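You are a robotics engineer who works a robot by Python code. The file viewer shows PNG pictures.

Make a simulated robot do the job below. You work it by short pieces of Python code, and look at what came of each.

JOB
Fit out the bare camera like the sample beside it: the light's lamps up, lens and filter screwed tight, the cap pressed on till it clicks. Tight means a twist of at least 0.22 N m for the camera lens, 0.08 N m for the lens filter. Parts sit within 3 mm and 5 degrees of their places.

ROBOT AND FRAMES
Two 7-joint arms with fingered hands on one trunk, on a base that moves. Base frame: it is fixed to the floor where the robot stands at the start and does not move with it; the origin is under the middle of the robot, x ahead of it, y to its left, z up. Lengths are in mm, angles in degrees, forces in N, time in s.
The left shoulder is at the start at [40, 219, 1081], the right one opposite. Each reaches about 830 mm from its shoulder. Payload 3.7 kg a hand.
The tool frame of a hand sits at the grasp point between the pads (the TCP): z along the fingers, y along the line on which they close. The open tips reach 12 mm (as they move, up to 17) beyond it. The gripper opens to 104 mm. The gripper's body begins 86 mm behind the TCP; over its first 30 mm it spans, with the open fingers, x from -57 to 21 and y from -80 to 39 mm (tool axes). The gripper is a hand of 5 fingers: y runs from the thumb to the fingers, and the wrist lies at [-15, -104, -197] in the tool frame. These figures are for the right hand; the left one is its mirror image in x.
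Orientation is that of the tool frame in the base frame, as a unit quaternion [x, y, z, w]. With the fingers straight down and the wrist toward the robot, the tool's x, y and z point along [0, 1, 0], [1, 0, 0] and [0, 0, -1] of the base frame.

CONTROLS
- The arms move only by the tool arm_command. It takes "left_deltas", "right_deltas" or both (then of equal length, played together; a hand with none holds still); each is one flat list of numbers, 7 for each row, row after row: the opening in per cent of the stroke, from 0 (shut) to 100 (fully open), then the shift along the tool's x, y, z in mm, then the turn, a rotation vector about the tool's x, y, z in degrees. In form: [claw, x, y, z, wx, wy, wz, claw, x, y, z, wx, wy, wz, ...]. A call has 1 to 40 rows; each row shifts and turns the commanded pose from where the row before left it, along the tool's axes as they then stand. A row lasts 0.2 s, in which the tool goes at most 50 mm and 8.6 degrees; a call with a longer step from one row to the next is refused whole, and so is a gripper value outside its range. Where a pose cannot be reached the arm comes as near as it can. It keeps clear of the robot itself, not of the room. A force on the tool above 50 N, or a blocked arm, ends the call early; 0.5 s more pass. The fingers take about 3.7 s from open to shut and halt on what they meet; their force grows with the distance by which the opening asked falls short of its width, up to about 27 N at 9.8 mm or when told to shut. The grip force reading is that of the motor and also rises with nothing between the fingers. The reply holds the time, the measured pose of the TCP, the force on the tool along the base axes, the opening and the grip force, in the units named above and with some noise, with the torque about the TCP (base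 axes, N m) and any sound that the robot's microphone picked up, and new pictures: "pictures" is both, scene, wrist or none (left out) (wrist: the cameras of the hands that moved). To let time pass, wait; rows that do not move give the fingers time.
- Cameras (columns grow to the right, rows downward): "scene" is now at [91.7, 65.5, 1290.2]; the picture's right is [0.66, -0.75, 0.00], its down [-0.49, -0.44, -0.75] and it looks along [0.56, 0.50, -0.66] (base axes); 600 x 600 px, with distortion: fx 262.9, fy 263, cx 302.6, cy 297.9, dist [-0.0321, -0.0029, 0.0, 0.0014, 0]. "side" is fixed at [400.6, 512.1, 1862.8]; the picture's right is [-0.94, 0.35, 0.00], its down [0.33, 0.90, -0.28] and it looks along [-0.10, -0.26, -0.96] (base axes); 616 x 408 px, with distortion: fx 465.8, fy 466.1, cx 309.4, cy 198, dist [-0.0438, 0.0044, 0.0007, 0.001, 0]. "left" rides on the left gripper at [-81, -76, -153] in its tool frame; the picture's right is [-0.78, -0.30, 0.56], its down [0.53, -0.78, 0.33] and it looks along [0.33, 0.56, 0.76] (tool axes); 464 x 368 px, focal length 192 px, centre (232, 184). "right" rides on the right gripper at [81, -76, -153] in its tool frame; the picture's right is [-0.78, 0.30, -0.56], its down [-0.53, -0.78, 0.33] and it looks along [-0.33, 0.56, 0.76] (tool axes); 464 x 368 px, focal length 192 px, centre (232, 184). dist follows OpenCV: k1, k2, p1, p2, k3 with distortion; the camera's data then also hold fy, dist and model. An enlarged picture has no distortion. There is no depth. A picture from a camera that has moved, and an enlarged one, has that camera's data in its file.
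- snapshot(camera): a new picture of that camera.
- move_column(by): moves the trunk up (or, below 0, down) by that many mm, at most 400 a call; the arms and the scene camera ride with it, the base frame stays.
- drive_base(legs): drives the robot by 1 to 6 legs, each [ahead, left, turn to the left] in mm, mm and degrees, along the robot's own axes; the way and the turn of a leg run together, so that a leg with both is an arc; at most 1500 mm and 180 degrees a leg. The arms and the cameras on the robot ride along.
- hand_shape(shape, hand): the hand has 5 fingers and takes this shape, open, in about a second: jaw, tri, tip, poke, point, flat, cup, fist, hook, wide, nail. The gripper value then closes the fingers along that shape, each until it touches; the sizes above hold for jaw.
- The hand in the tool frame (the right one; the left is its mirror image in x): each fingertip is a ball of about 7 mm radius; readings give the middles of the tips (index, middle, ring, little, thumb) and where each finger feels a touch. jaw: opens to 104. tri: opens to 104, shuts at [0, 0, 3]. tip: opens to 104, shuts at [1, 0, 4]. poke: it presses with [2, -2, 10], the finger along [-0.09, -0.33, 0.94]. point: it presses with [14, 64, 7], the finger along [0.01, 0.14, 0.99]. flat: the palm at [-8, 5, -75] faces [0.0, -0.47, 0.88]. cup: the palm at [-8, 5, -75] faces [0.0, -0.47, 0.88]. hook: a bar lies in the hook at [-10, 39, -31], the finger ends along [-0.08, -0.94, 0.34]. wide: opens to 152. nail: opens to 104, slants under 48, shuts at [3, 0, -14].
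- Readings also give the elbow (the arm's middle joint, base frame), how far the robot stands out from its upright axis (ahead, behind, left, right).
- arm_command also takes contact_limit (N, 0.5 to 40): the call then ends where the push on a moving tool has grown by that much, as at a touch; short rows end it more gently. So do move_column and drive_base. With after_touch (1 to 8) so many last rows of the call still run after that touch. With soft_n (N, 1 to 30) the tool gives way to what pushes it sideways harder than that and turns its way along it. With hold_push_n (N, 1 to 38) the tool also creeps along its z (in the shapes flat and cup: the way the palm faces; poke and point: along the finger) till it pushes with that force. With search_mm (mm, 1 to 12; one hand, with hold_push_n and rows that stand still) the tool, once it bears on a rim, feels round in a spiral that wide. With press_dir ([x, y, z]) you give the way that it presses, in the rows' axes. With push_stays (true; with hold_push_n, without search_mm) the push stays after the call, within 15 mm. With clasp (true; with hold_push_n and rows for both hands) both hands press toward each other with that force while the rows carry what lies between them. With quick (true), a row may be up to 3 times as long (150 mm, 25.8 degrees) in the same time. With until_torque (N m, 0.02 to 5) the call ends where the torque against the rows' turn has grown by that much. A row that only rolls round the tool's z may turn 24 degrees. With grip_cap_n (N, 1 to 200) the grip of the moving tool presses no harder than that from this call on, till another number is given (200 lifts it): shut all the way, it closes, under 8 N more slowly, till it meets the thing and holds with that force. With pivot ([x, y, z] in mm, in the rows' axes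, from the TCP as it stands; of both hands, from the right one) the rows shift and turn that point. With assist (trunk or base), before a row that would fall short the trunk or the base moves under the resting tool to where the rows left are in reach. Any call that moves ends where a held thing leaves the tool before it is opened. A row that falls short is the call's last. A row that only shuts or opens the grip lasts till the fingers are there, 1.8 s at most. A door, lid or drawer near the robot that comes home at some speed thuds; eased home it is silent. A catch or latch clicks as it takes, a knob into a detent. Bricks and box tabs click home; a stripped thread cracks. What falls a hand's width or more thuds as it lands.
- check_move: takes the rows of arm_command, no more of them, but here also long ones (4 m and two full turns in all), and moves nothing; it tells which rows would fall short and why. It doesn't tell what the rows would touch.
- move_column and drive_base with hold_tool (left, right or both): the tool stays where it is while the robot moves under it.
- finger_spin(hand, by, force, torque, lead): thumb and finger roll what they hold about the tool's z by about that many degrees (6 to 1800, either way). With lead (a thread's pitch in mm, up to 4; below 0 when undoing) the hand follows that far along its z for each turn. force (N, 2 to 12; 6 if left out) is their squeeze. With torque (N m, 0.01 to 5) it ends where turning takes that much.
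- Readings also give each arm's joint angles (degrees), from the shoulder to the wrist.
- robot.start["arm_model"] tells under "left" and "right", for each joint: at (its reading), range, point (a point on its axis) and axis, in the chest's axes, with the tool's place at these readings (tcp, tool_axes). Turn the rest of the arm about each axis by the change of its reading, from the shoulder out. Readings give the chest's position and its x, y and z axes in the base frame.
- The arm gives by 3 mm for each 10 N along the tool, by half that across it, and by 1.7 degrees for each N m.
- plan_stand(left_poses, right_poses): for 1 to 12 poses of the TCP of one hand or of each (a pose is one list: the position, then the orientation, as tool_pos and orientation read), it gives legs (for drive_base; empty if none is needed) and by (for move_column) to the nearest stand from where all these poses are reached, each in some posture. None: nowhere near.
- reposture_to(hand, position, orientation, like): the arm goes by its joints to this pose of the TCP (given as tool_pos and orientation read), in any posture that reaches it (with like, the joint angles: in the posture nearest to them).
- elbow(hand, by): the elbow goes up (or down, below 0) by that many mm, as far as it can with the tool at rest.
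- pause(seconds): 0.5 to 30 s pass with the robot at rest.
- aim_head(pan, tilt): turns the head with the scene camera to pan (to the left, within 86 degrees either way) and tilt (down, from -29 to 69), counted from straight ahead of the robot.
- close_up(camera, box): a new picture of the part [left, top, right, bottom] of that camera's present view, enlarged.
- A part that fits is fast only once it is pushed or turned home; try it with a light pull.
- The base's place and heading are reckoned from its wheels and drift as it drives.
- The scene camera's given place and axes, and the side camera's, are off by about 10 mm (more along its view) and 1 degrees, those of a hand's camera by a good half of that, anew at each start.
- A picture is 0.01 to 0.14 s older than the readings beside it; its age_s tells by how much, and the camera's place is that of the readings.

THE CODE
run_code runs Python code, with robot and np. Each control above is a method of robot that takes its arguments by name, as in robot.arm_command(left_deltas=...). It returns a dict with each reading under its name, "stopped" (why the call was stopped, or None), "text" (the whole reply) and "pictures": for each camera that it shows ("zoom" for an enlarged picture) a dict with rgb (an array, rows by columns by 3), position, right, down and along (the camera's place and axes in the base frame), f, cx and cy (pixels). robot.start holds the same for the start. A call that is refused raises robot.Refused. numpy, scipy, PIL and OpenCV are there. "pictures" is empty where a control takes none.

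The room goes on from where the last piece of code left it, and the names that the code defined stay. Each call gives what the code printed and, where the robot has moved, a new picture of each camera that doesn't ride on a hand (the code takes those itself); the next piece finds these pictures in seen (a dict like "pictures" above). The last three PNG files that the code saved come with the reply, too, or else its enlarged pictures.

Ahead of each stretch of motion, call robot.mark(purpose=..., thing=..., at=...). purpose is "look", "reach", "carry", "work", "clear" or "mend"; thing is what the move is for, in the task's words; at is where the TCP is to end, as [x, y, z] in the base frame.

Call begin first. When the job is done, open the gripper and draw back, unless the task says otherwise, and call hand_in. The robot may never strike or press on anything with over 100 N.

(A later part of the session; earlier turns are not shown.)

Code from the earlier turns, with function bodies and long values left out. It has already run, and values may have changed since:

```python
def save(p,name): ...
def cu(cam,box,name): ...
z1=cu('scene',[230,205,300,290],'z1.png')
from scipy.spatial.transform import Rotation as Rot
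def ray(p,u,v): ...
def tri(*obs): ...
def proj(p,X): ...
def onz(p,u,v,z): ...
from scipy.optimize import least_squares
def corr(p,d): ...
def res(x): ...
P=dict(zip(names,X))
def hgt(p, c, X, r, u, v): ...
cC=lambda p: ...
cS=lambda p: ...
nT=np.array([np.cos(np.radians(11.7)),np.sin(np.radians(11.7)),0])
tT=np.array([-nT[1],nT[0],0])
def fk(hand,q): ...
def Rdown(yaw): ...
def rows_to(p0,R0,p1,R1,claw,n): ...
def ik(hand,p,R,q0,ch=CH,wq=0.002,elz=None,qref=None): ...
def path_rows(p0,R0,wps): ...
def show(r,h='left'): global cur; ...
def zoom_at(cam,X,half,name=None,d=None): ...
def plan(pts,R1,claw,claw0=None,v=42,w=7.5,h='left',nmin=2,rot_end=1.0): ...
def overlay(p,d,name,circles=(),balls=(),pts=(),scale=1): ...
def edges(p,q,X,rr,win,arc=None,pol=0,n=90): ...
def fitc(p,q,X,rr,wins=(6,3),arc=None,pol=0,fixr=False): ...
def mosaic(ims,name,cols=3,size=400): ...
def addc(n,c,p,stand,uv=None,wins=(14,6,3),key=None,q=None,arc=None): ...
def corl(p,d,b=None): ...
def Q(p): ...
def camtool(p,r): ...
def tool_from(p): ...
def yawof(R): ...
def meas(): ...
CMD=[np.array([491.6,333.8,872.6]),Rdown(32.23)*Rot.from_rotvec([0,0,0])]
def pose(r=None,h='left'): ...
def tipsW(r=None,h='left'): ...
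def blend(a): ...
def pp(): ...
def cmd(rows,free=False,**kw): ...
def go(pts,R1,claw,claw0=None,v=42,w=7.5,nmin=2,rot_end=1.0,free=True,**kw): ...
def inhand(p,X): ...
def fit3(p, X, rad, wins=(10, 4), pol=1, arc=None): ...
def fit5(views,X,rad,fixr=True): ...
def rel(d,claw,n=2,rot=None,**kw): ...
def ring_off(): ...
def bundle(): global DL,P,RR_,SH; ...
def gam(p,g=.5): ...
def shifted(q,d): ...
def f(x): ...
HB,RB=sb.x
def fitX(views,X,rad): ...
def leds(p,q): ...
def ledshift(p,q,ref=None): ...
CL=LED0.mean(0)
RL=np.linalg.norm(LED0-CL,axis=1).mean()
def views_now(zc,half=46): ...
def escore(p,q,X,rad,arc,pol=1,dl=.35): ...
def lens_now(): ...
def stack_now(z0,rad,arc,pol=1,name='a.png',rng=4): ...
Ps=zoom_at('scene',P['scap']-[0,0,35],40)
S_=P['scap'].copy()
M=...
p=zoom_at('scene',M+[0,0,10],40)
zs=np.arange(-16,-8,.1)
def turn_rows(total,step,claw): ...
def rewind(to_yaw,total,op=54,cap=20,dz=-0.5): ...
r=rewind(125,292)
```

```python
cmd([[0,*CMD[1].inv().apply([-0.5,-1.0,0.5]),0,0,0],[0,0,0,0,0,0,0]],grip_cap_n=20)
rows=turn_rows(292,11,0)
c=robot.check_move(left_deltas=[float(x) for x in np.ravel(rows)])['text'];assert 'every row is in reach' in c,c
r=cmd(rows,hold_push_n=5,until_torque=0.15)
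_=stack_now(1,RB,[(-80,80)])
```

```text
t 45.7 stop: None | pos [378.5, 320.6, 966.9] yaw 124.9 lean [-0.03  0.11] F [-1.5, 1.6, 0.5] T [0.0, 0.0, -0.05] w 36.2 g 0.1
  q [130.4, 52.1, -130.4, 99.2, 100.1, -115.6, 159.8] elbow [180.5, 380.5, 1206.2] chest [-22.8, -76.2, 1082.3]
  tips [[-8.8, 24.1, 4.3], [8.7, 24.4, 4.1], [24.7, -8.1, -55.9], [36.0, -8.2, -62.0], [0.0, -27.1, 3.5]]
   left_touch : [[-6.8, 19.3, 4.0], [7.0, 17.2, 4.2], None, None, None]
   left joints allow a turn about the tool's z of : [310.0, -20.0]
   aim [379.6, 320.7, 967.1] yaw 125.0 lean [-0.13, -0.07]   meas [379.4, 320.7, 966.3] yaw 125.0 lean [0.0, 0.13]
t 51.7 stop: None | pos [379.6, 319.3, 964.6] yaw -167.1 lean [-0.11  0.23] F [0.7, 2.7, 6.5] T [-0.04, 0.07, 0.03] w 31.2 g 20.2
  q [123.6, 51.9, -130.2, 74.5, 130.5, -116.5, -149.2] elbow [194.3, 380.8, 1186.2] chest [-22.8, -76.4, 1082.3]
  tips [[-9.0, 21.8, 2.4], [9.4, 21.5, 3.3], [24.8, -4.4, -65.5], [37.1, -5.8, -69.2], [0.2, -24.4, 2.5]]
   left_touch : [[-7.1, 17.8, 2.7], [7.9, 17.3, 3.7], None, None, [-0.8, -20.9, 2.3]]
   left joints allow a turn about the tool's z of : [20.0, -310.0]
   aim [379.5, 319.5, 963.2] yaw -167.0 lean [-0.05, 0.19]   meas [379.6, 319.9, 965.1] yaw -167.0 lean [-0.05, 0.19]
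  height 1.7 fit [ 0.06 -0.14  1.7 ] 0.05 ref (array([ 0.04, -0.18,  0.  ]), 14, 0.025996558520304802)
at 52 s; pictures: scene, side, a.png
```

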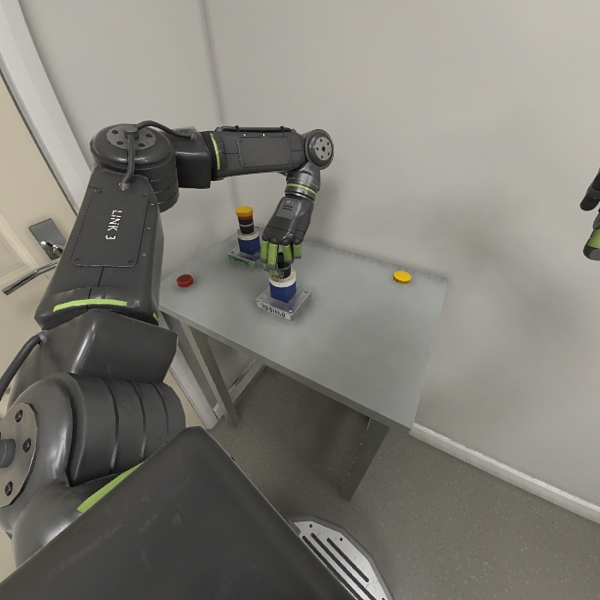

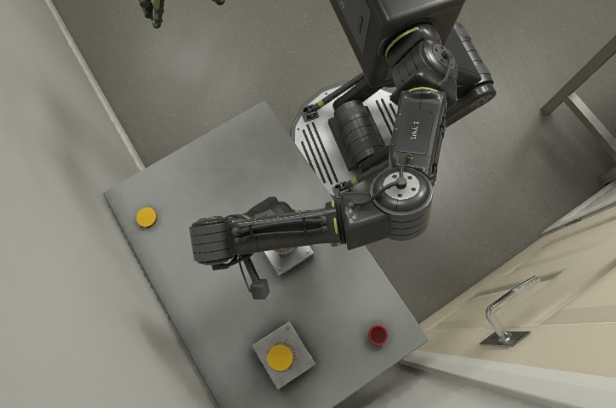

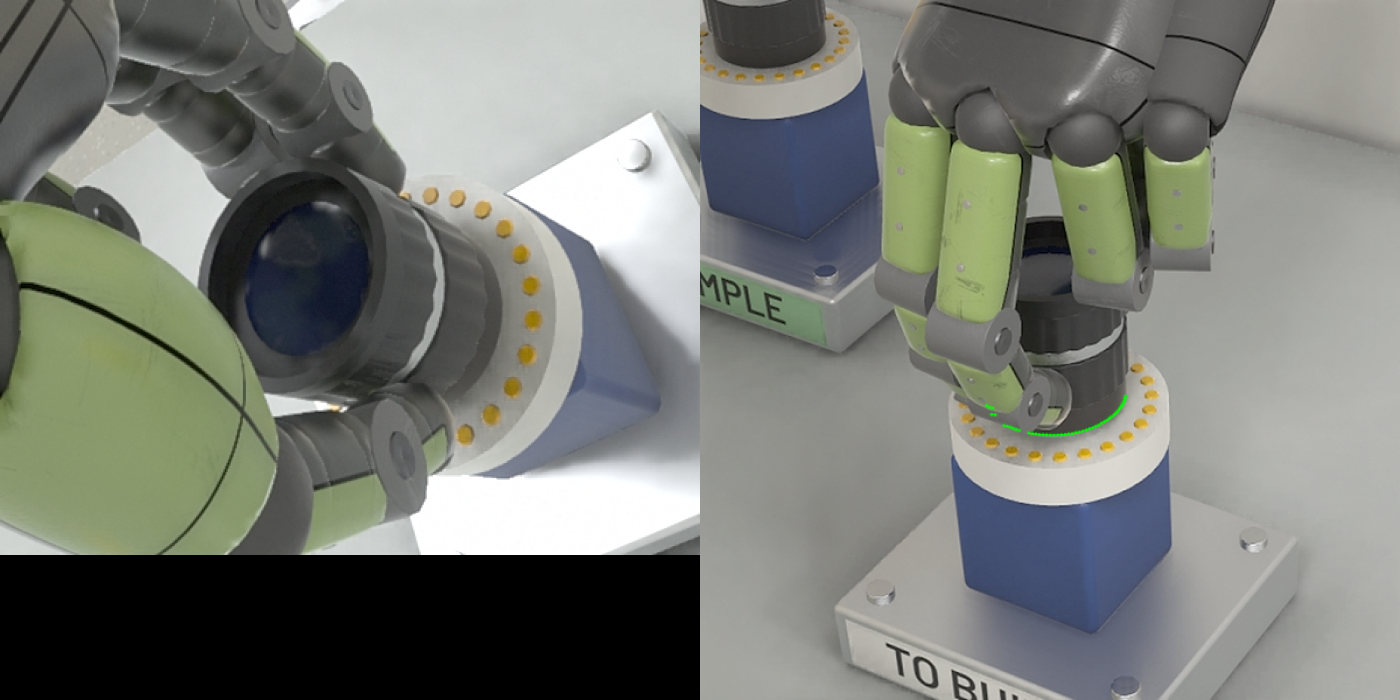

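```python
def rewind(total,tgt,op=52):
    rows=[[op,0,0,0,0,0,0]];T=turn_rows(-total,21,op);R=CMD[1];d=(np.array(tgt)-CMD[0])/4
    for i,w in enumerate(T):
        if i<4:w[1:4]=R.inv().apply(d)
        R=R*Rot.from_rotvec(w[4:],degrees=True);rows.append(w)
    c=robot.check_move(left_deltas=[float(x) for x in np.ravel(rows)])['text'];assert 'every row is in reach' in c,c
    return cmd(rows,free=True)
def stroke(total,step,push,tq,cap):
    cmd([[0,0,0,0,0,0,0]],grip_cap_n=cap)
    rows=turn_rows(total,step,0)
    c=robot.check_move(left_deltas=[float(x) for x in np.ravel(rows)])['text'];assert 'every row is in reach' in c,c
    return cmd(rows,hold_push_n=push,until_torque=tq)
rewind(292,[379.5,320.6,966.5])
r=stroke(292,12,3,0.15,20)
_=stack_now(1,RB,[(-80,80)])
```

```text
t 56.2 stop: None | pos [379.6, 321.4, 965.5] yaw 125.4 lean [0.04 0.25] F [0.1, 0.1, 0.4] T [0.02, -0.01, -0.01] w 54.2 g 0.0
  q [130.0, 52.4, -130.2, 99.1, 99.8, -115.6, 160.1] elbow [183.2, 381.7, 1205.6] chest [-23.6, -76.2, 1082.0]
  tips [[-9.1, 33.7, 3.4], [8.9, 34.3, 3.8], [24.8, -6.7, -55.0], [36.8, -8.3, -61.7], [0.4, -35.3, 2.6]]
   left joints allow a turn about the tool's z of : [310.0, -20.0]
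   aim [379.5, 320.6, 966.5] yaw 125.0 lean [-0.05, 0.19]   meas [379.4, 321.2, 964.8] yaw 125.4 lean [0.04, 0.26]
t 57.9 stop: None | pos [380.6, 321.3, 964.4] yaw 124.9 lean [0.04 0.25] F [1.1, -0.5, -0.6] T [0.01, 0.01, -0.03] w 31.8 g 20.2
  q [129.9, 52.3, -130.1, 99.2, 99.8, -115.6, 160.0] elbow [183.2, 381.7, 1205.6] chest [-23.5, -76.1, 1082.1]
  tips [[-8.4, 23.8, 2.3], [8.9, 22.1, 3.8], [24.5, -6.6, -61.5], [36.1, -7.1, -67.3], [0.0, -23.6, 3.1]]
   left_mean force : [-0.09, 0.04, -0.01]
   left_touch : [[-6.6, 17.0, 3.3], [7.2, 18.0, 3.7], None, None, [0.1, -19.1, 3.1]]
   left joints allow a turn about the tool's z of : [310.0, -20.0]
   aim [379.5, 320.8, 965.9] yaw 125.2 lean [-0.02, 0.21]   meas [380.3, 321.5, 965.2] yaw 124.9 lean [0.01, 0.23]
t 63.5 stop: None | pos [379.0, 320.6, 965.2] yaw -166.8 lean [-0.12 -0.34] F [-0.6, 0.4, 2.5] T [-0.01, 0.03, 0.05] w 30.3 g 20.3
  q [123.9, 51.7, -131.0, 74.1, 131.2, -116.4, -149.9] elbow [196.5, 381.0, 1189.2] chest [-23.9, -76.4, 1082.1]
  tips [[-9.5, 22.6, 3.7], [8.9, 22.1, 3.8], [24.6, -3.5, -65.8], [36.7, -6.8, -70.3], [-0.1, -25.0, 2.1]]
   left_touch : [[-8.3, 17.9, 3.9], [6.8, 17.2, 4.8], None, None, [0.2, -19.7, 1.9]]
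   left joints allow a turn about the tool's z of : [20.0, -310.0]
   aim [379.8, 320.7, 963.4] yaw -166.8 lean [-0.19, -0.39]   meas [379.7, 320.8, 964.2] yaw -166.8 lean [-0.19, -0.39]
  height 1.0 fit [ 0.06 -0.12  1.  ] 0.07 ref (array([ 0.1 , -0.37,  0.  ]), 14, 0.030630598023876132)
at 63 s; pictures: scene, side, a.png
```

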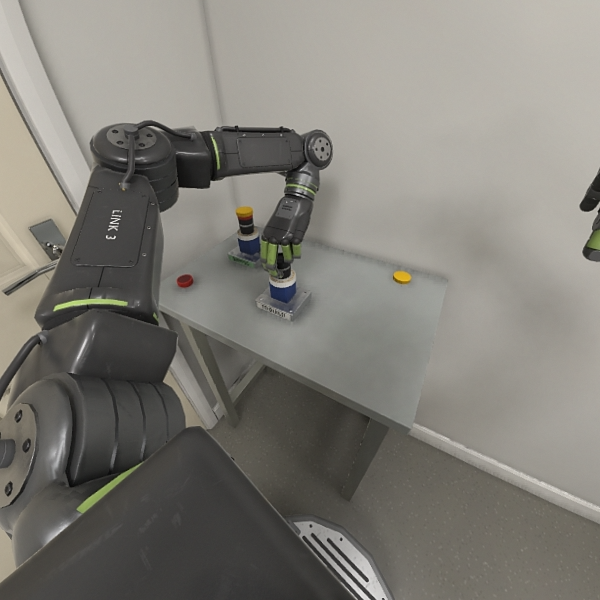

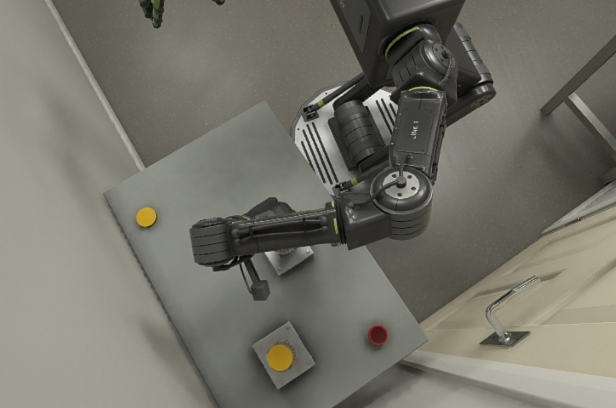

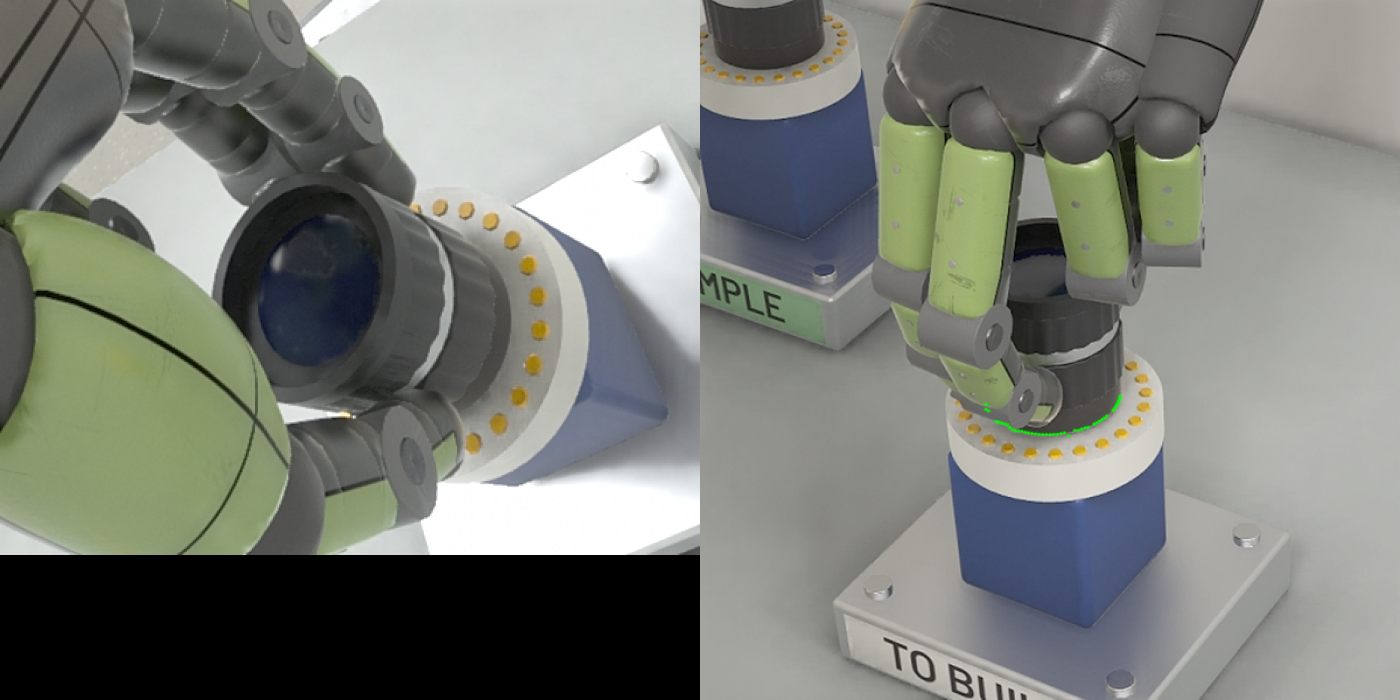

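```python
rewind(292,[379.6,320.7,965.3])
r=stroke(292,11,3,0.15,20)
_=stack_now(1,RB,[(-80,80)])
```

```text
t 68.0 stop: None | pos [380.7, 321.5, 966.5] yaw 125.4 lean [-0.11 -0.03] F [-0.3, -0.4, 0.5] T [0.0, 0.03, 0.0] w 54.3 g 0.1
  q [129.8, 52.3, -130.0, 98.9, 99.9, -115.7, 160.0] elbow [181.9, 380.6, 1206.4] chest [-23.6, -76.2, 1082.3]
  tips [[-8.2, 34.1, 3.7], [9.3, 34.1, 4.3], [25.7, -6.5, -56.1], [37.1, -7.7, -61.9], [0.2, -35.1, 3.1]]
   left joints allow a turn about the tool's z of : [310.0, -20.0]
   aim [379.6, 320.7, 965.3] yaw 125.2 lean [-0.19, -0.39]   meas [380.3, 321.8, 965.7] yaw 125.4 lean [-0.12, 0.02]
t 69.7 stop: None | pos [378.8, 321.8, 966.1] yaw 125.3 lean [-0.03  0.11] F [0.1, 0.3, 0.2] T [0.03, 0.04, 0.02] w 31.7 g 13.5
  q [129.8, 52.4, -130.0, 99.0, 99.8, -115.7, 160.0] elbow [181.9, 380.6, 1206.4] chest [-23.9, -76.1, 1082.3]
  tips [[-9.0, 21.8, 4.4], [7.8, 21.7, 4.3], [23.8, -7.4, -60.7], [35.2, -8.3, -67.3], [-0.6, -25.4, 2.5]]
   left_mean force : [-0.56, 0.19, 0.11]
   left_touch : [[-8.2, 17.3, 4.0], [6.8, 18.3, 3.8], None, None, [-1.1, -20.0, 3.2]]
   left joints allow a turn about the tool's z of : [310.0, -20.0]
   aim [379.9, 321.1, 965.4] yaw 125.3 lean [-0.16, -0.25]   meas [379.2, 322.0, 965.2] yaw 125.3 lean [-0.07, 0.1]
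t 75.7 stop: None | pos [379.3, 320.2, 962.8] yaw -166.8 lean [-0.21 -0.27] F [-2.2, 0.2, 1.2] T [-0.01, -0.01, 0.01] w 28.9 g 20.2
  q [123.8, 51.8, -130.9, 74.1, 131.1, -116.4, -149.8] elbow [196.1, 382.4, 1186.0] chest [-23.8, -76.5, 1082.3]
  tips [[-9.4, 20.3, 4.3], [7.8, 21.7, 4.3], [25.2, -4.1, -66.5], [36.6, -5.7, -70.8], [-0.6, -25.4, 2.5]]
   left_touch : [[-8.1, 17.3, 3.6], [6.8, 17.2, 3.7], None, None, [-1.8, -20.4, 3.8]]
   left joints allow a turn about the tool's z of : [20.0, -310.0]
   aim [379.9, 320.5, 963.2] yaw -166.7 lean [-0.22, -0.26]   meas [379.6, 320.5, 963.5] yaw -166.7 lean [-0.22, -0.26]
  height 0.2 fit [ 0.14 -0.02  0.2 ] 0.02 ref (array([ 0.08, -0.21,  0.  ]), 14, 0.02613909953574023)
at 76 s; pictures: scene, side, a.png
```

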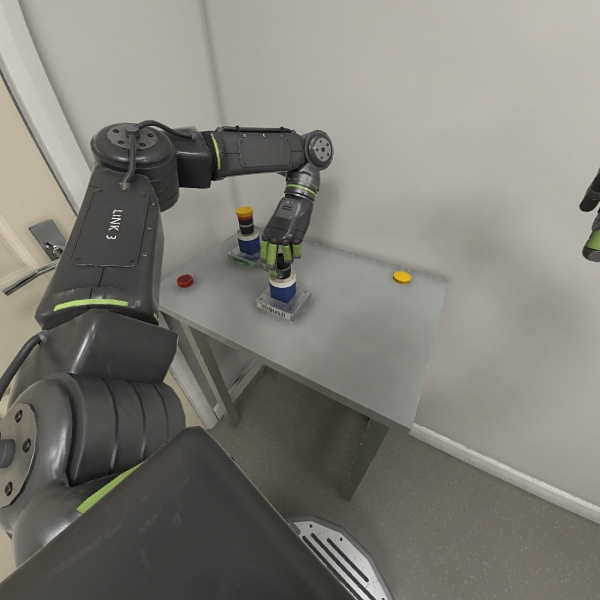

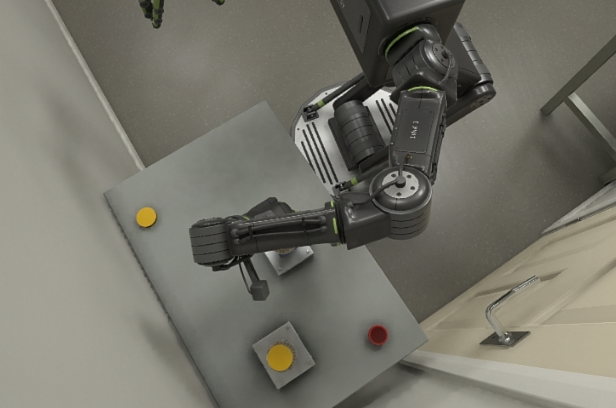

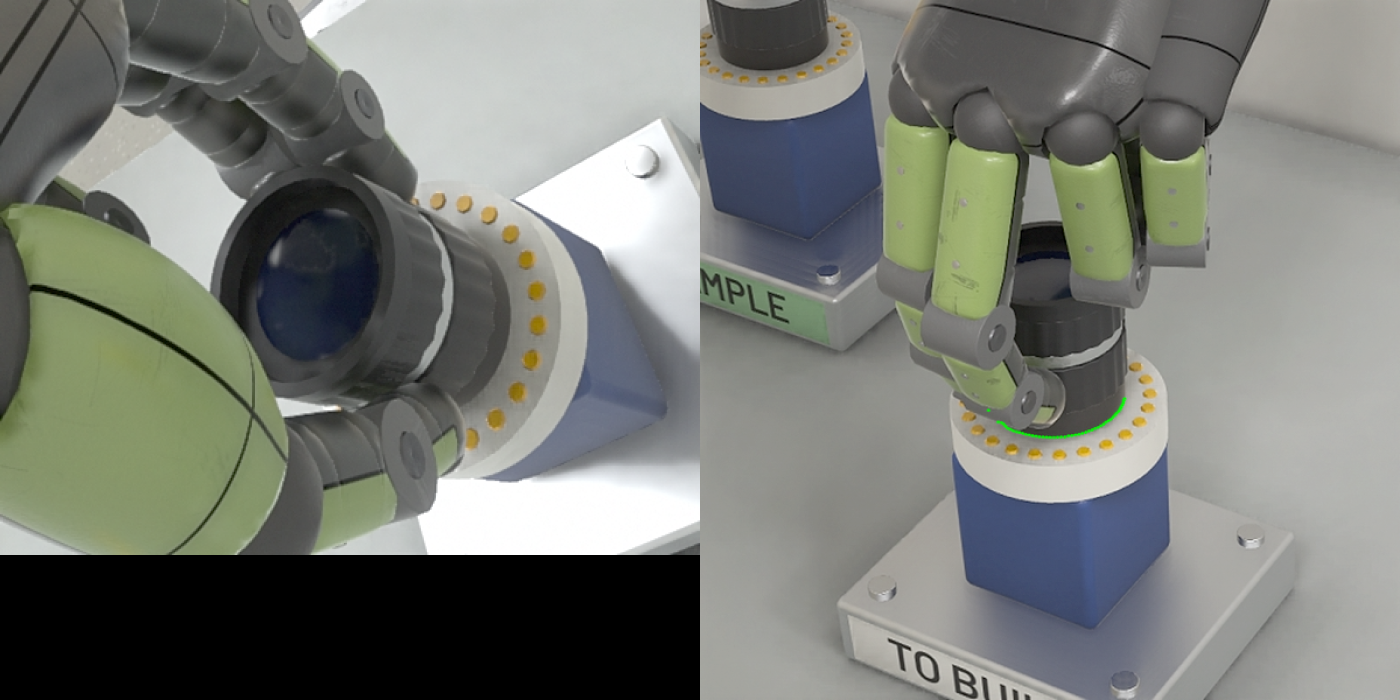

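```python
rewind(280,[379.6,320.8,964.6])
r=stroke(252,7,3,0.15,22)
_=stack_now(1,RB,[(-80,80)])
```

```text
t 80.2 stop: None | pos [379.6, 322.4, 965.2] yaw 113.4 lean [0.22 0.05] F [0.1, 0.3, -0.5] T [-0.02, 0.01, 0.0] w 54.0 g 0.1
  q [129.3, 55.7, -126.5, 104.6, 92.6, -115.6, 151.4] elbow [171.1, 395.6, 1193.3] chest [-23.7, -76.3, 1081.7]
  tips [[-7.7, 35.1, 4.0], [9.0, 34.5, 4.9], [25.0, -7.6, -56.0], [35.9, -7.8, -62.1], [-0.8, -34.8, 3.0]]
   left joints allow a turn about the tool's z of : [300.0, -30.0]
   aim [379.6, 320.8, 964.6] yaw 113.3 lean [-0.22, -0.26]   meas [379.5, 321.9, 965.8] yaw 113.4 lean [0.18, 0.02]
t 81.9 stop: None | pos [379.6, 322.4, 964.7] yaw 113.2 lean [0.11 0.02] F [-0.3, 0.8, 0.5] T [-0.01, 0.01, 0.01] w 28.3 g 15.2
  q [129.2, 55.7, -126.5, 104.7, 92.5, -115.5, 151.2] elbow [171.1, 395.6, 1193.3] chest [-23.8, -76.0, 1081.7]
  tips [[-8.9, 20.4, 4.6], [9.2, 22.9, 4.5], [24.2, -6.6, -61.3], [34.9, -8.2, -66.0], [0.5, -25.4, 2.8]]
   left_mean force : [-0.39, 0.55, 0.1]
   left_touch : [[-7.6, 16.8, 3.7], [8.0, 17.2, 3.7], None, None, [0.1, -20.0, 3.2]]
   left joints allow a turn about the tool's z of : [300.0, -30.0]
   aim [379.5, 321.2, 965.0] yaw 113.3 lean [-0.08, -0.16]   meas [380.4, 321.5, 965.2] yaw 113.2 lean [0.11, 0.05]
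t 89.8 stop: None | pos [380.1, 320.6, 964.1] yaw -138.5 lean [ 0.31 -0.14] F [-0.9, -2.3, 1.4] T [-0.01, 0.03, -0.03] w 27.5 g 22.1
  q [111.9, 61.4, -108.5, 73.0, 131.0, -115.0, -120.2] elbow [174.4, 407.8, 1139.5] chest [-24.0, -75.8, 1082.7]
  tips [[-8.9, 20.4, 4.6], [9.6, 20.3, 4.3], [24.6, -4.2, -66.1], [36.7, -6.1, -69.8], [0.5, -25.4, 2.8]]
   left_touch : [[-6.8, 17.2, 4.3], [7.3, 17.1, 3.8], None, None, [-0.3, -19.8, 2.8]]
   left joints allow a turn about the tool's z of : [50.0, -280.0]
   aim [379.8, 321.6, 963.2] yaw -138.6 lean [0.27, -0.19]   meas [379.6, 321.2, 963.7] yaw -138.6 lean [0.27, -0.19]
  height -0.3 fit [ 0.12  0.01 -0.3 ] 0.07 ref (array([ 0.27, -0.25,  0.  ]), 15, 0.03731556677482217)
at 90 s; pictures: scene, side, a.png
```

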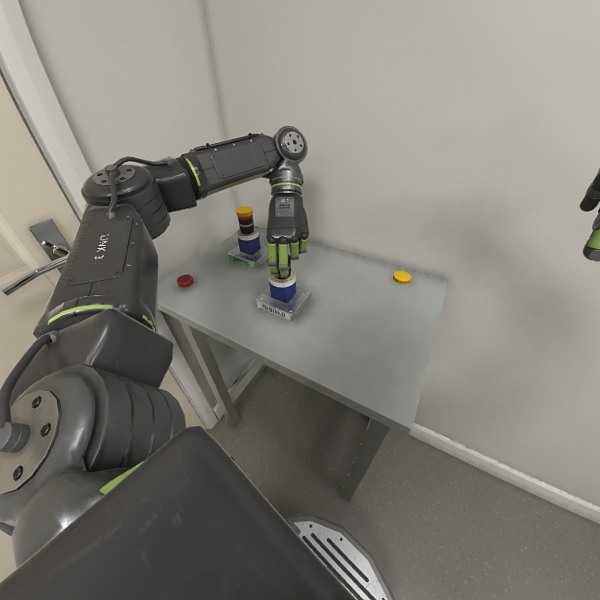

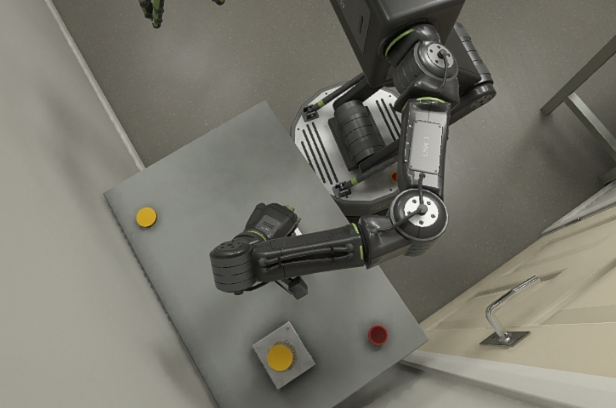

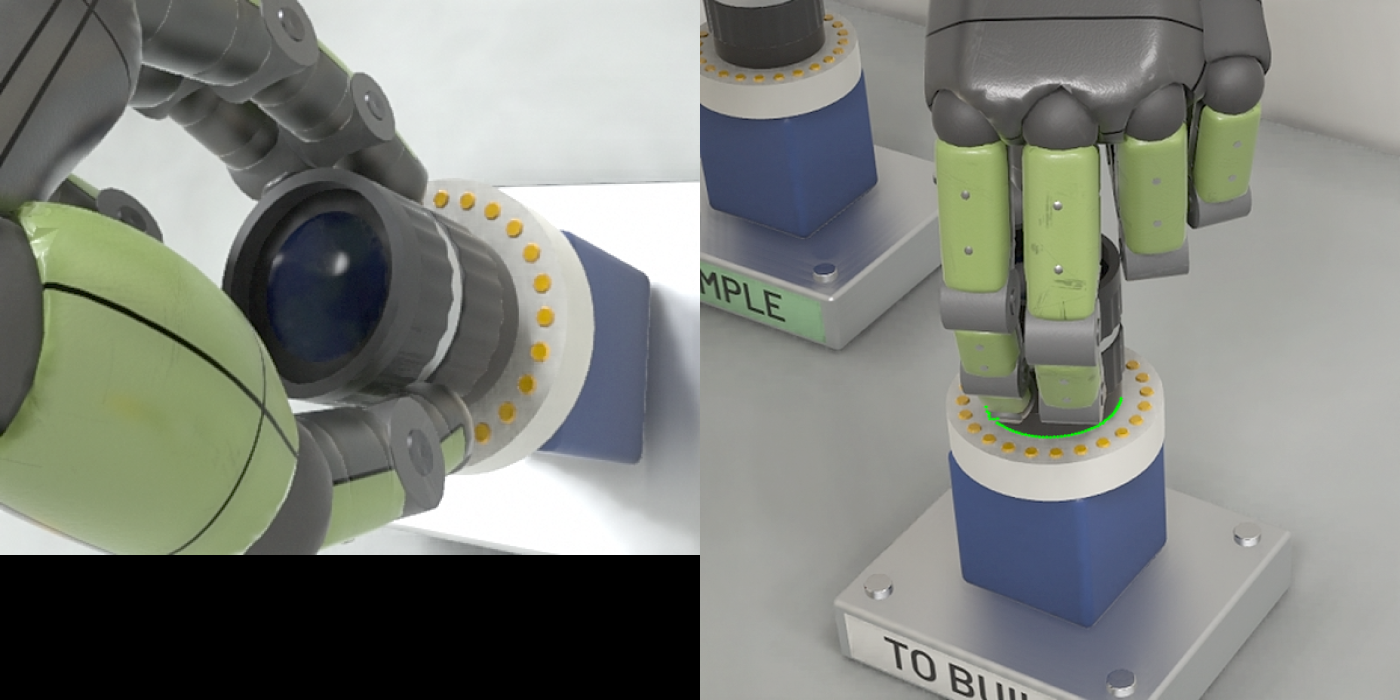

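```python
r=cmd(turn_rows(30,7,0),hold_push_n=3,until_torque=0.15)
if not r['stopped']:
    rewind(280,[379.6,320.8,964.2])
    r=stroke(270,7,3,0.15,22)
_=stack_now(0,RB,[(-80,80)])
```

```text
t 91.5 stop: None | pos [380.1, 320.9, 963.9] yaw -168.6 lean [-0.13 -0.34] F [-2.6, -2.1, 2.5] T [-0.04, 0.06, 0.02] w 27.1 g 22.2
  q [124.1, 51.5, -131.5, 74.5, 130.5, -116.4, -151.5] elbow [197.3, 378.3, 1188.4] chest [-24.1, -76.1, 1082.7]
  tips [[-7.7, 20.9, 3.9], [7.7, 21.1, 3.6], [24.6, -4.2, -66.1], [36.7, -6.1, -69.8], [0.5, -25.4, 2.8]]
   left_touch : [[-7.0, 17.2, 4.0], [7.0, 17.4, 3.7], None, None, [0.0, -20.1, 3.0]]
   left joints allow a turn about the tool's z of : [20.0, -310.0]
   aim [380.2, 321.5, 962.2] yaw -168.5 lean [-0.1, -0.3]   meas [379.8, 321.2, 962.9] yaw -168.5 lean [-0.1, -0.3]
t 96.0 stop: None | pos [379.1, 321.2, 963.5] yaw 111.3 lean [0.23 0.04] F [0.6, 1.0, 0.1] T [0.01, 0.0, -0.01] w 53.9 g 0.1
  q [128.6, 56.5, -125.3, 105.7, 91.2, -115.8, 150.1] elbow [171.1, 394.3, 1192.8] chest [-22.8, -75.7, 1083.0]
  tips [[-9.3, 34.4, 4.2], [8.5, 34.6, 4.2], [24.7, -7.4, -55.0], [35.8, -8.7, -61.5], [-0.3, -35.0, 3.2]]
   left joints allow a turn about the tool's z of : [300.0, -30.0]
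   aim [379.6, 320.8, 964.2] yaw 111.5 lean [-0.1, -0.3]   meas [379.4, 321.6, 964.2] yaw 111.4 lean [0.22, 0.0]
t 97.7 stop: None | pos [379.4, 321.0, 963.1] yaw 111.2 lean [0.23 0.04] F [-0.7, 2.4, 0.8] T [0.02, -0.01, 0.03] w 32.0 g 22.1
  q [128.5, 56.4, -125.2, 105.7, 91.1, -115.7, 150.0] elbow [170.5, 397.2, 1191.0] chest [-22.8, -75.2, 1083.0]
  tips [[-8.7, 22.4, 5.2], [9.1, 22.2, 3.7], [24.9, -6.0, -60.7], [36.5, -8.3, -67.4], [-0.4, -24.1, 3.1]]
   left_mean force : [-0.3, 0.87, 0.08]
   left_touch : [[-7.3, 17.5, 4.6], [6.6, 18.0, 4.4], None, None, [-0.1, -18.3, 3.1]]
   left joints allow a turn about the tool's z of : [300.0, -30.0]
   aim [379.5, 321.1, 964.2] yaw 111.5 lean [0.01, -0.2]   meas [379.7, 321.0, 963.8] yaw 111.2 lean [0.23, 0.08]
t 100.5 stop: stopped in row 8 (left hand): the torque grew by the amount asked; the commanded pose is now the measured one | pos [378.1, 321.1, 962.1] yaw 63.9 lean [0.08 0.33] F [-1.2, 1.4, 1.3] T [-0.05, 0.03, 0.13] w 29.6 g 22.2
  q [133.3, 71.5, -123.0, 123.3, 69.9, -103.3, 107.5] elbow [108.3, 438.8, 1155.7] chest [-23.6, -76.0, 1082.2]
  tips [[-8.7, 22.4, 5.2], [9.1, 20.4, 3.2], [24.5, -4.0, -65.8], [36.4, -5.9, -70.3], [-1.6, -24.1, 2.9]]
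   left_touch : [[-6.5, 18.7, 4.3], [7.3, 16.8, 2.9], None, None, [-1.9, -19.1, 2.4]]
   left joints allow a turn about the tool's z of : [250.0, -80.0]
   stopped in row 8 (left hand) : the torque grew by the amount asked; the commanded pose is now the measured one
   aim [379.0, 321.8, 962.4] yaw 63.9 lean [0.13, 0.33]   meas [378.8, 322.0, 962.8] yaw 63.9 lean [0.13, 0.33]
  height -0.4 fit [ 0.19 -0.15 -0.4 ] 0.03 ref (array([ 0.34, -0.29,  0.  ]), 16, 0.12434718984647475)
at 100 s; pictures: scene, side, a.png
```

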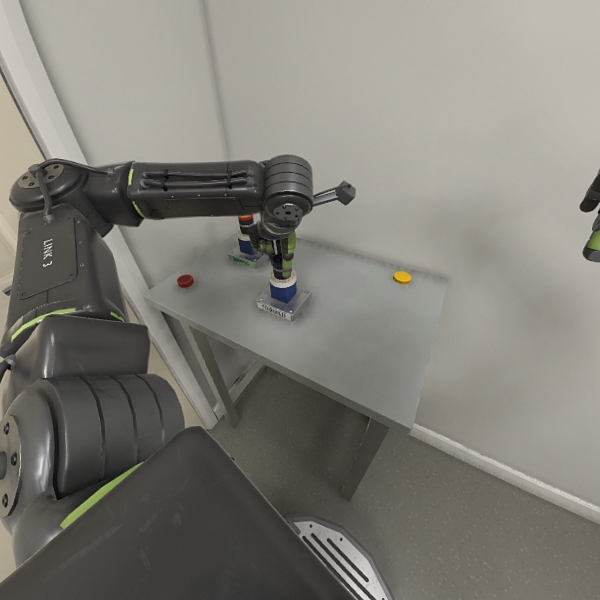

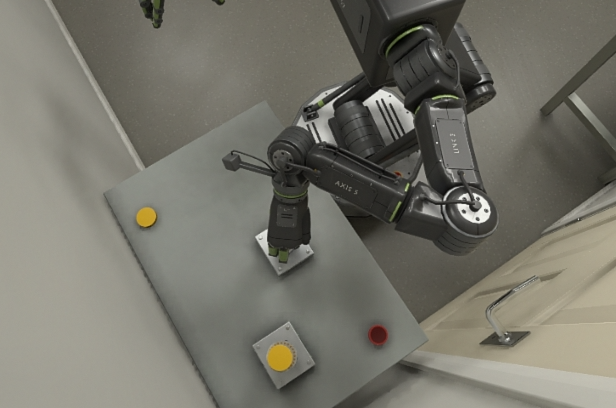

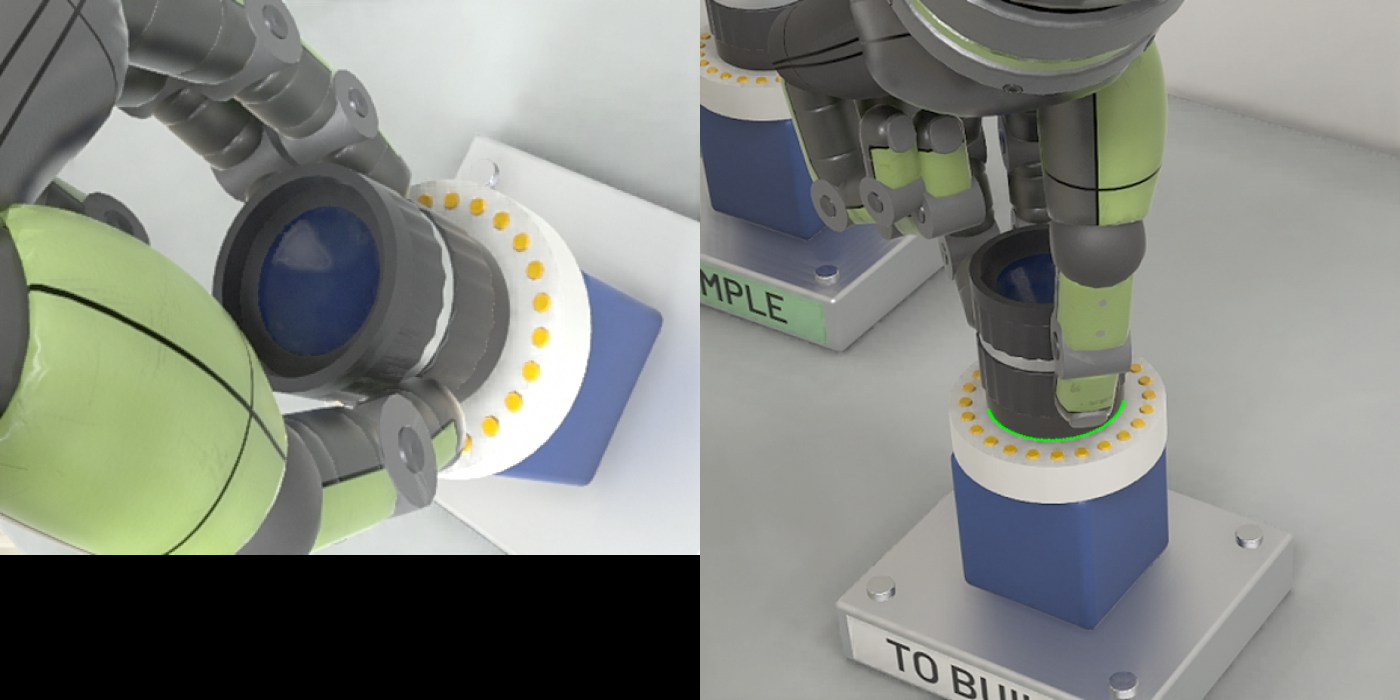

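```python
r=cmd([[0,0,0,0,0,0,1.5]]*16,until_torque=0.2)
r=robot.pause(seconds=0.5);show(r);print(r['text'][:200])
```

```text
t 106.6 stop: stopped in row 15 (left hand): the torque grew by the amount asked; the commanded pose is now the measured one | pos [380.4, 322.3, 964.1] yaw 43.2 lean [0.15 0.06] F [0.6, -0.9, 1.3] T [-0.05, -0.02, 0.28] w 29.6 g 22.4
  q [134.3, 80.5, -120.7, 126.6, 65.9, -94.1, 84.6] elbow [72.6, 452.5, 1123.3] chest [-23.2, -76.5, 1082.2]
  tips [[-8.7, 22.4, 5.2], [9.1, 20.4, 3.2], [24.5, -4.0, -65.8], [36.4, -5.9, -70.3], [-0.4, -24.0, 2.7]]
   left_touch : [[-6.9, 17.2, 4.0], [7.5, 17.6, 2.4], None, None, [-0.9, -19.9, 2.8]]
   left joints allow a turn about the tool's z of : [230.0, -100.0]
   stopped in row 15 (left hand) : the torque grew by the amount asked; the commanded pose is now the measured one
   aim [380.3, 321.9, 962.9] yaw 43.2 lean [0.16, 0.08]   meas [380.3, 321.8, 963.2] yaw 43.2 lean [0.16, 0.08]
t 107.1 stop: None | pos [380.4, 322.4, 964.1] yaw 43.2 lean [0.15 0.06] F [0.9, -1.7, 1.3] T [0.0, 0.0, 0.31] w 29.6 g 22.4
  q [134.3, 80.6, -120.7, 126.6, 65.9, -94.1, 84.5] elbow [72.6, 452.5, 1123.3] chest [-22.5, -76.5, 1082.4]
  tips [[-8.7, 22.4, 5.2], [9.1, 20.4, 3.2], [24.5, -4.0, -65.8], [36.4, -5.9, -70.3], [-0.4, -24.0, 2.7]]
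   left_mean force : [0.93, -1.12, 1.22]
   left_touch : [[-7.2, 17.6, 4.3], [6.7, 17.3, 2.9], None, None, [-1.2, -20.1, 3.3]]
time: 107.1
left_tool_pos: [380.4, 322.4, 964.1]
left_orientation: [0.397, 0.918, 0.001, 0.001]
left_contact_force: [0.9, -1.7, 1.3]
left_mean force: [0.93, -1.12, 1.22]
left_torque: [0.0, 0.0, 0.31]
at 107 s; pictures: scene, side
```

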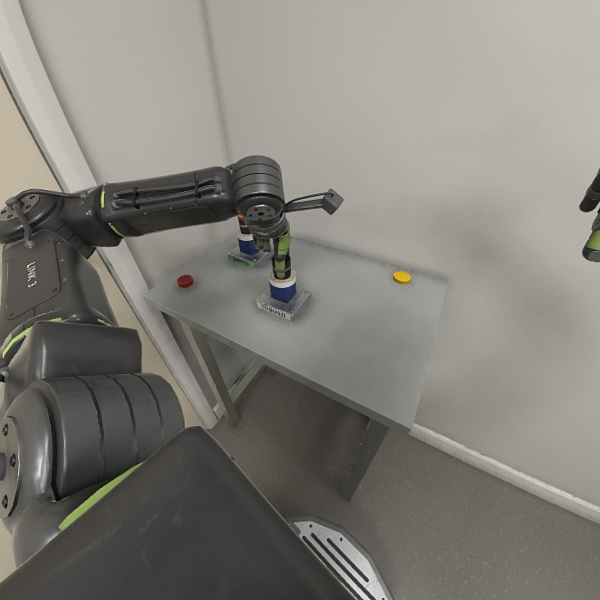

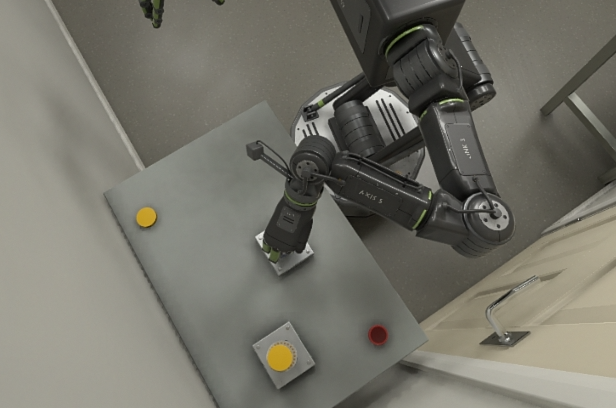

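```python
def predict(rows):
    q=np.array(cur['left_joint angles']);ch=np.array(cur['chest position']);p,R=pose();out=[]
    for w in np.reshape(rows,(-1,7)):
        p=p+R.apply(w[1:4]);R=R*Rot.from_rotvec(w[4:],degrees=True)
        q,e,el,wr=ik('left',p,R,q,ch=ch,wq=0.01);out.append(np.r_[p,el,el@nT,el@tT,e])
    return np.array(out).round()
Fp=P['filter'];p0=pose()[0]
pts=[[p0[0],p0[1],1050],[p0[0],p0[1],1050],[Fp[0],Fp[1],1020],[Fp[0],Fp[1],912]]
pr=predict(plan(pts,Rdown(52),54,v=36));print(pr)
assert pr[:,5].min()>960 and pr[:,7].max()<460
robot.mark(purpose='clear',thing='camera lens',at=[380,322,1010])
cmd([[54,0,0,0,0,0,0]])
robot.mark(purpose='reach',thing='lens filter',at=[float(Fp[0]),float(Fp[1]),875.7])
go(pts,Rdown(52),54,v=36)
VL20=zoom_at('left',Fp,42);V20=zoom_at('scene',Fp,40);Vm20=zoom_at('scene',M+[0,0,30],40,'c.png')
X3,X,rr,E,e=fit3(VL20,Fp,16.54,wins=(14,5));print(X3,X,rr,e)
overlay(VL20,Q,'a.png',circles=[(Fp,16.54)],pts=E,scale=2);
```

```text
[[ 380.  322.  977.   74.  450. 1128.  164.  426.    0.]
 [ 380.  323.  996.   76.  449. 1134.  166.  424.    0.]
 [ 376.  332. 1018.   73.  449. 1136.  162.  425.    0.]
 [ 365.  354. 1029.   59.  453. 1123.  149.  432.    0.]
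 [ 351.  382. 1030.   41.  457. 1103.  133.  439.    0.]
 [ 337.  412. 1026.   24.  459. 1080.  117.  444.    0.]
 [ 323.  441. 1018.    8.  457. 1058.  100.  446.    0.]
 [ 309.  470. 1008.   -8.  454. 1038.   85.  446.    0.]
 [ 295.  498.  995.  -21.  450. 1021.   70.  445.    0.]
 [ 284.  522.  980.  -34.  445. 1006.   57.  442.    0.]
 [ 274.  542.  962.  -45.  440.  995.   46.  440.    0.]
 [ 268.  556.  943.  -54.  435.  985.   36.  436.    0.]
 [ 264.  562.  926.  -60.  430.  978.   28.  434.    0.]
 [ 264.  564.  912.  -65.  427.  973.   23.  432.    0.]]
t 108.6 stop: None | pos [380.2, 322.8, 963.6] yaw 42.7 lean [0.15 0.06] F [-0.5, 0.1, 0.3] T [0.03, -0.02, 0.02] w 56.0 g 0.0
  q [134.3, 80.8, -120.7, 126.7, 65.9, -93.8, 84.0] elbow [71.3, 451.1, 1122.6] chest [-22.6, -76.0, 1082.3]
  tips [[-9.3, 35.0, 3.6], [9.0, 34.4, 4.2], [24.9, -8.0, -57.0], [35.9, -8.7, -63.6], [-0.1, -35.9, 3.1]]
   left_mean force : [0.28, -0.16, 0.58]
   left joints allow a turn about the tool's z of : [230.0, -100.0]
   aim [380.3, 321.9, 962.9] yaw 43.2 lean [0.16, 0.08]   meas [379.4, 322.5, 964.3] yaw 42.7 lean [0.16, 0.06]
t 112.4 stop: None | pos [263.8, 564.6, 911.4] yaw 51.7 lean [0. 0.] F [0.2, -0.5, 0.2] T [-0.03, -0.01, -0.01] w 56.0 g 0.1
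  q [141.2, 118.8, -112.7, 108.5, 50.6, -90.0, 36.0] elbow [-62.4, 426.8, 969.4] chest [-24.3, -74.9, 1082.3]
  tips [[-9.3, 35.0, 3.6], [9.0, 34.4, 4.2], [24.6, -7.6, -55.5], [36.8, -8.4, -61.8], [-0.1, -35.9, 3.1]]
   left joints allow a turn about the tool's z of : [150.0, -60.0]
   aim [263.6, 563.9, 912.0] yaw 52.0 lean [0.0, 0.0]   meas [264.2, 565.0, 911.4] yaw 51.8 lean [0.0, -0.09]
[264.12 566.2  875.43] [264.24 565.52 876.6 ] 16.439599153805656 0.01822282901730432
at 112 s; pictures: scene, side, c.png, a.png
```

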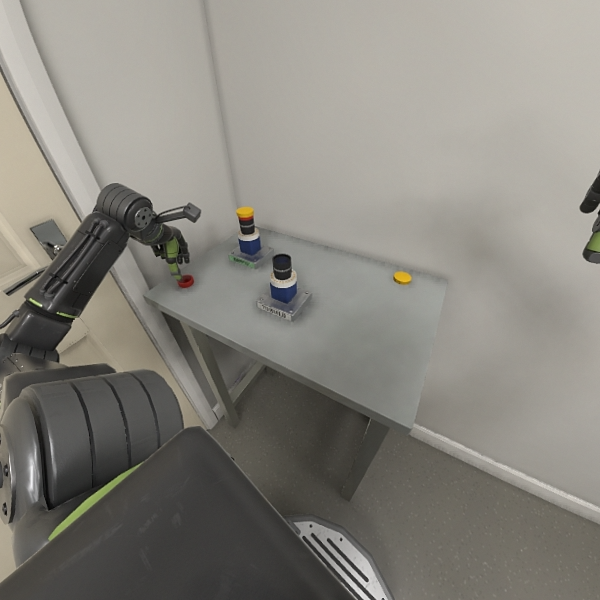

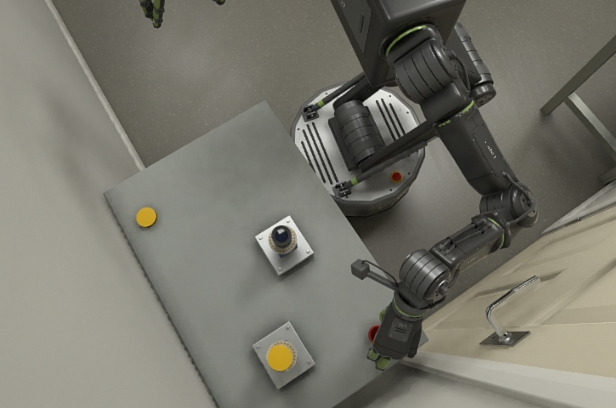

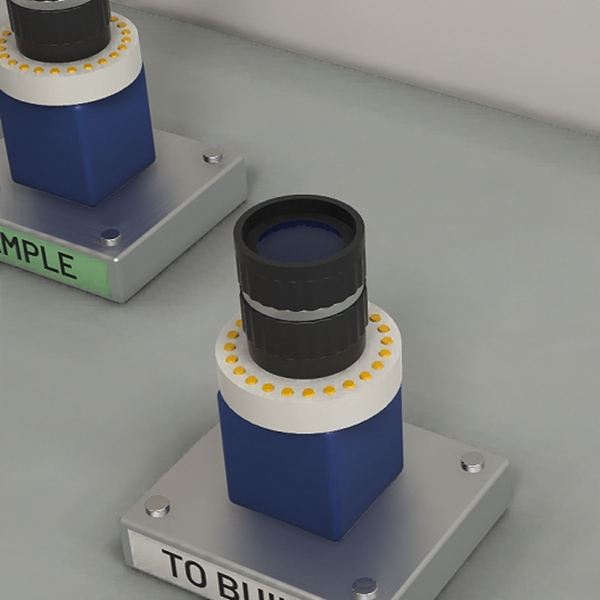

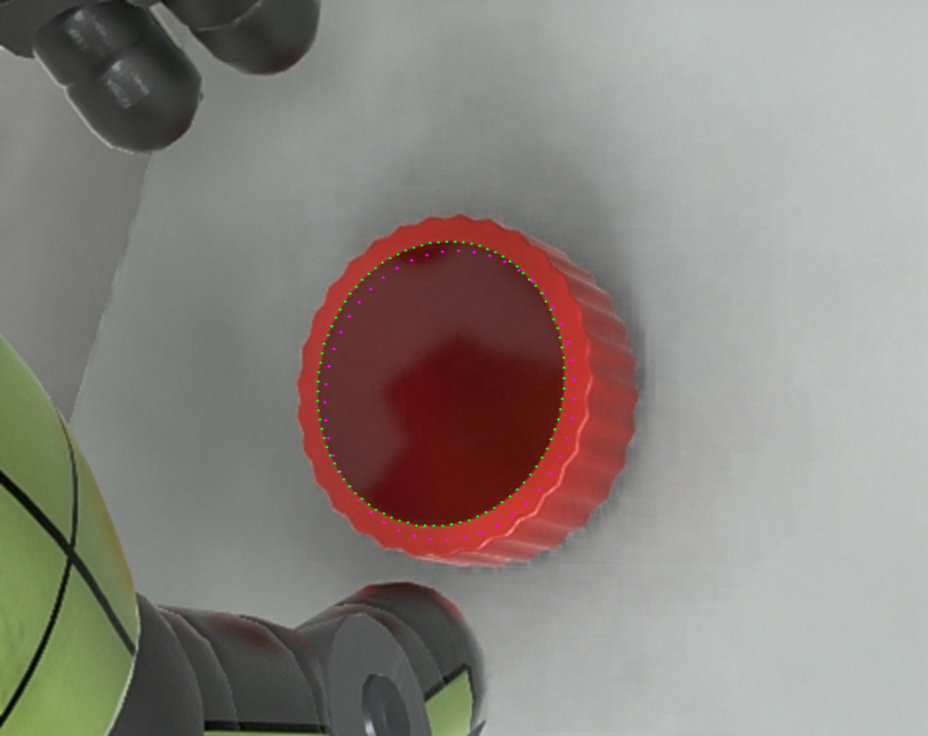

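```python
go([[264.2,565.6,900],[264.2,565.6,875.4]],Rdown(52),52,v=13)
VL21=zoom_at('left',Fp,42)
X3,X,rr,E,e=fit3(VL21,Fp,16.5,wins=(14,5));print(X3,X,e,inhand(VL21,X3))
if e<.08 and np.linalg.norm(X-Fp)<4:
    cmd([[0,0,0,0,0,0,0]]*2,grip_cap_n=14)
VL22=zoom_at('left',Fp,42);V22=zoom_at('scene',Fp,40,'b.png')
X3,X,rr,E,e=fit3(VL22,Fp,16.5,wins=(14,5));print(X3,X,e,inhand(VL22,X3),fit5([(Q(VL22),E)],X3,16.5))
overlay(VL22,Q,'a.png',pts=E,scale=2);
```

```text
t 113.5 stop: None | pos [264.2, 567.8, 876.8] yaw 51.7 lean [0. 0.] F [-0.4, 0.6, -1.1] T [-0.01, 0.03, 0.0] w 53.4 g 0.1
  q [140.7, 121.5, -116.9, 108.0, 48.3, -84.9, 36.3] elbow [-72.1, 422.0, 961.0] chest [-24.7, -75.1, 1083.3]
  tips [[-9.7, 34.5, 4.2], [9.0, 34.2, 4.6], [24.6, -7.6, -55.5], [36.8, -8.4, -61.8], [0.3, -33.9, 3.2]]
   left joints allow a turn about the tool's z of : [170.0, -150.0]
   aim [264.2, 565.6, 875.4] yaw 52.0 lean [-0.0, 0.0]   meas [264.1, 568.1, 877.0] yaw 51.7 lean [-0.0, -0.05]
[263.35 566.18 876.49] [263.36 566.11 876.6 ] 0.013396364146895934 [-0.88 -2.11  0.64]
t 115.4 stop: None | pos [264.2, 567.8, 876.8] yaw 51.7 lean [0. 0.] F [-0.1, -0.5, 0.5] T [0.02, 0.01, -0.01] w 34.3 g 11.6
  q [140.7, 121.6, -116.9, 108.1, 48.3, -84.9, 36.3] elbow [-72.1, 422.0, 961.0] chest [-24.7, -75.1, 1083.3]
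  tips [[-9.3, 23.0, 3.5], [8.3, 22.1, 3.1], [25.3, -6.4, -61.2], [36.3, -7.2, -67.5], [-0.6, -25.9, 3.2]]
   left_mean force : [0.01, 0.09, 0.04]
   left_touch : [[-6.6, 17.7, 4.1], [6.0, 17.9, 3.5], None, None, [0.1, -20.2, 3.2]]
   left joints allow a turn about the tool's z of : [170.0, -150.0]
   aim [264.2, 566.5, 875.9] yaw 51.9 lean [-0.0, -0.02]   meas [264.0, 568.1, 876.9] yaw 51.7 lean [-0.01, -0.04]
[264.55 567.84 876.79] [264.53 567.97 876.6 ] 0.008474789369248725 [-0.92  0.    0.25] (array([264.53, 567.97, 876.6 ,   0.12,  -0.19,  16.5 ]), 0.02652460975205173)
at 115 s; pictures: scene, side, b.png, a.png
```

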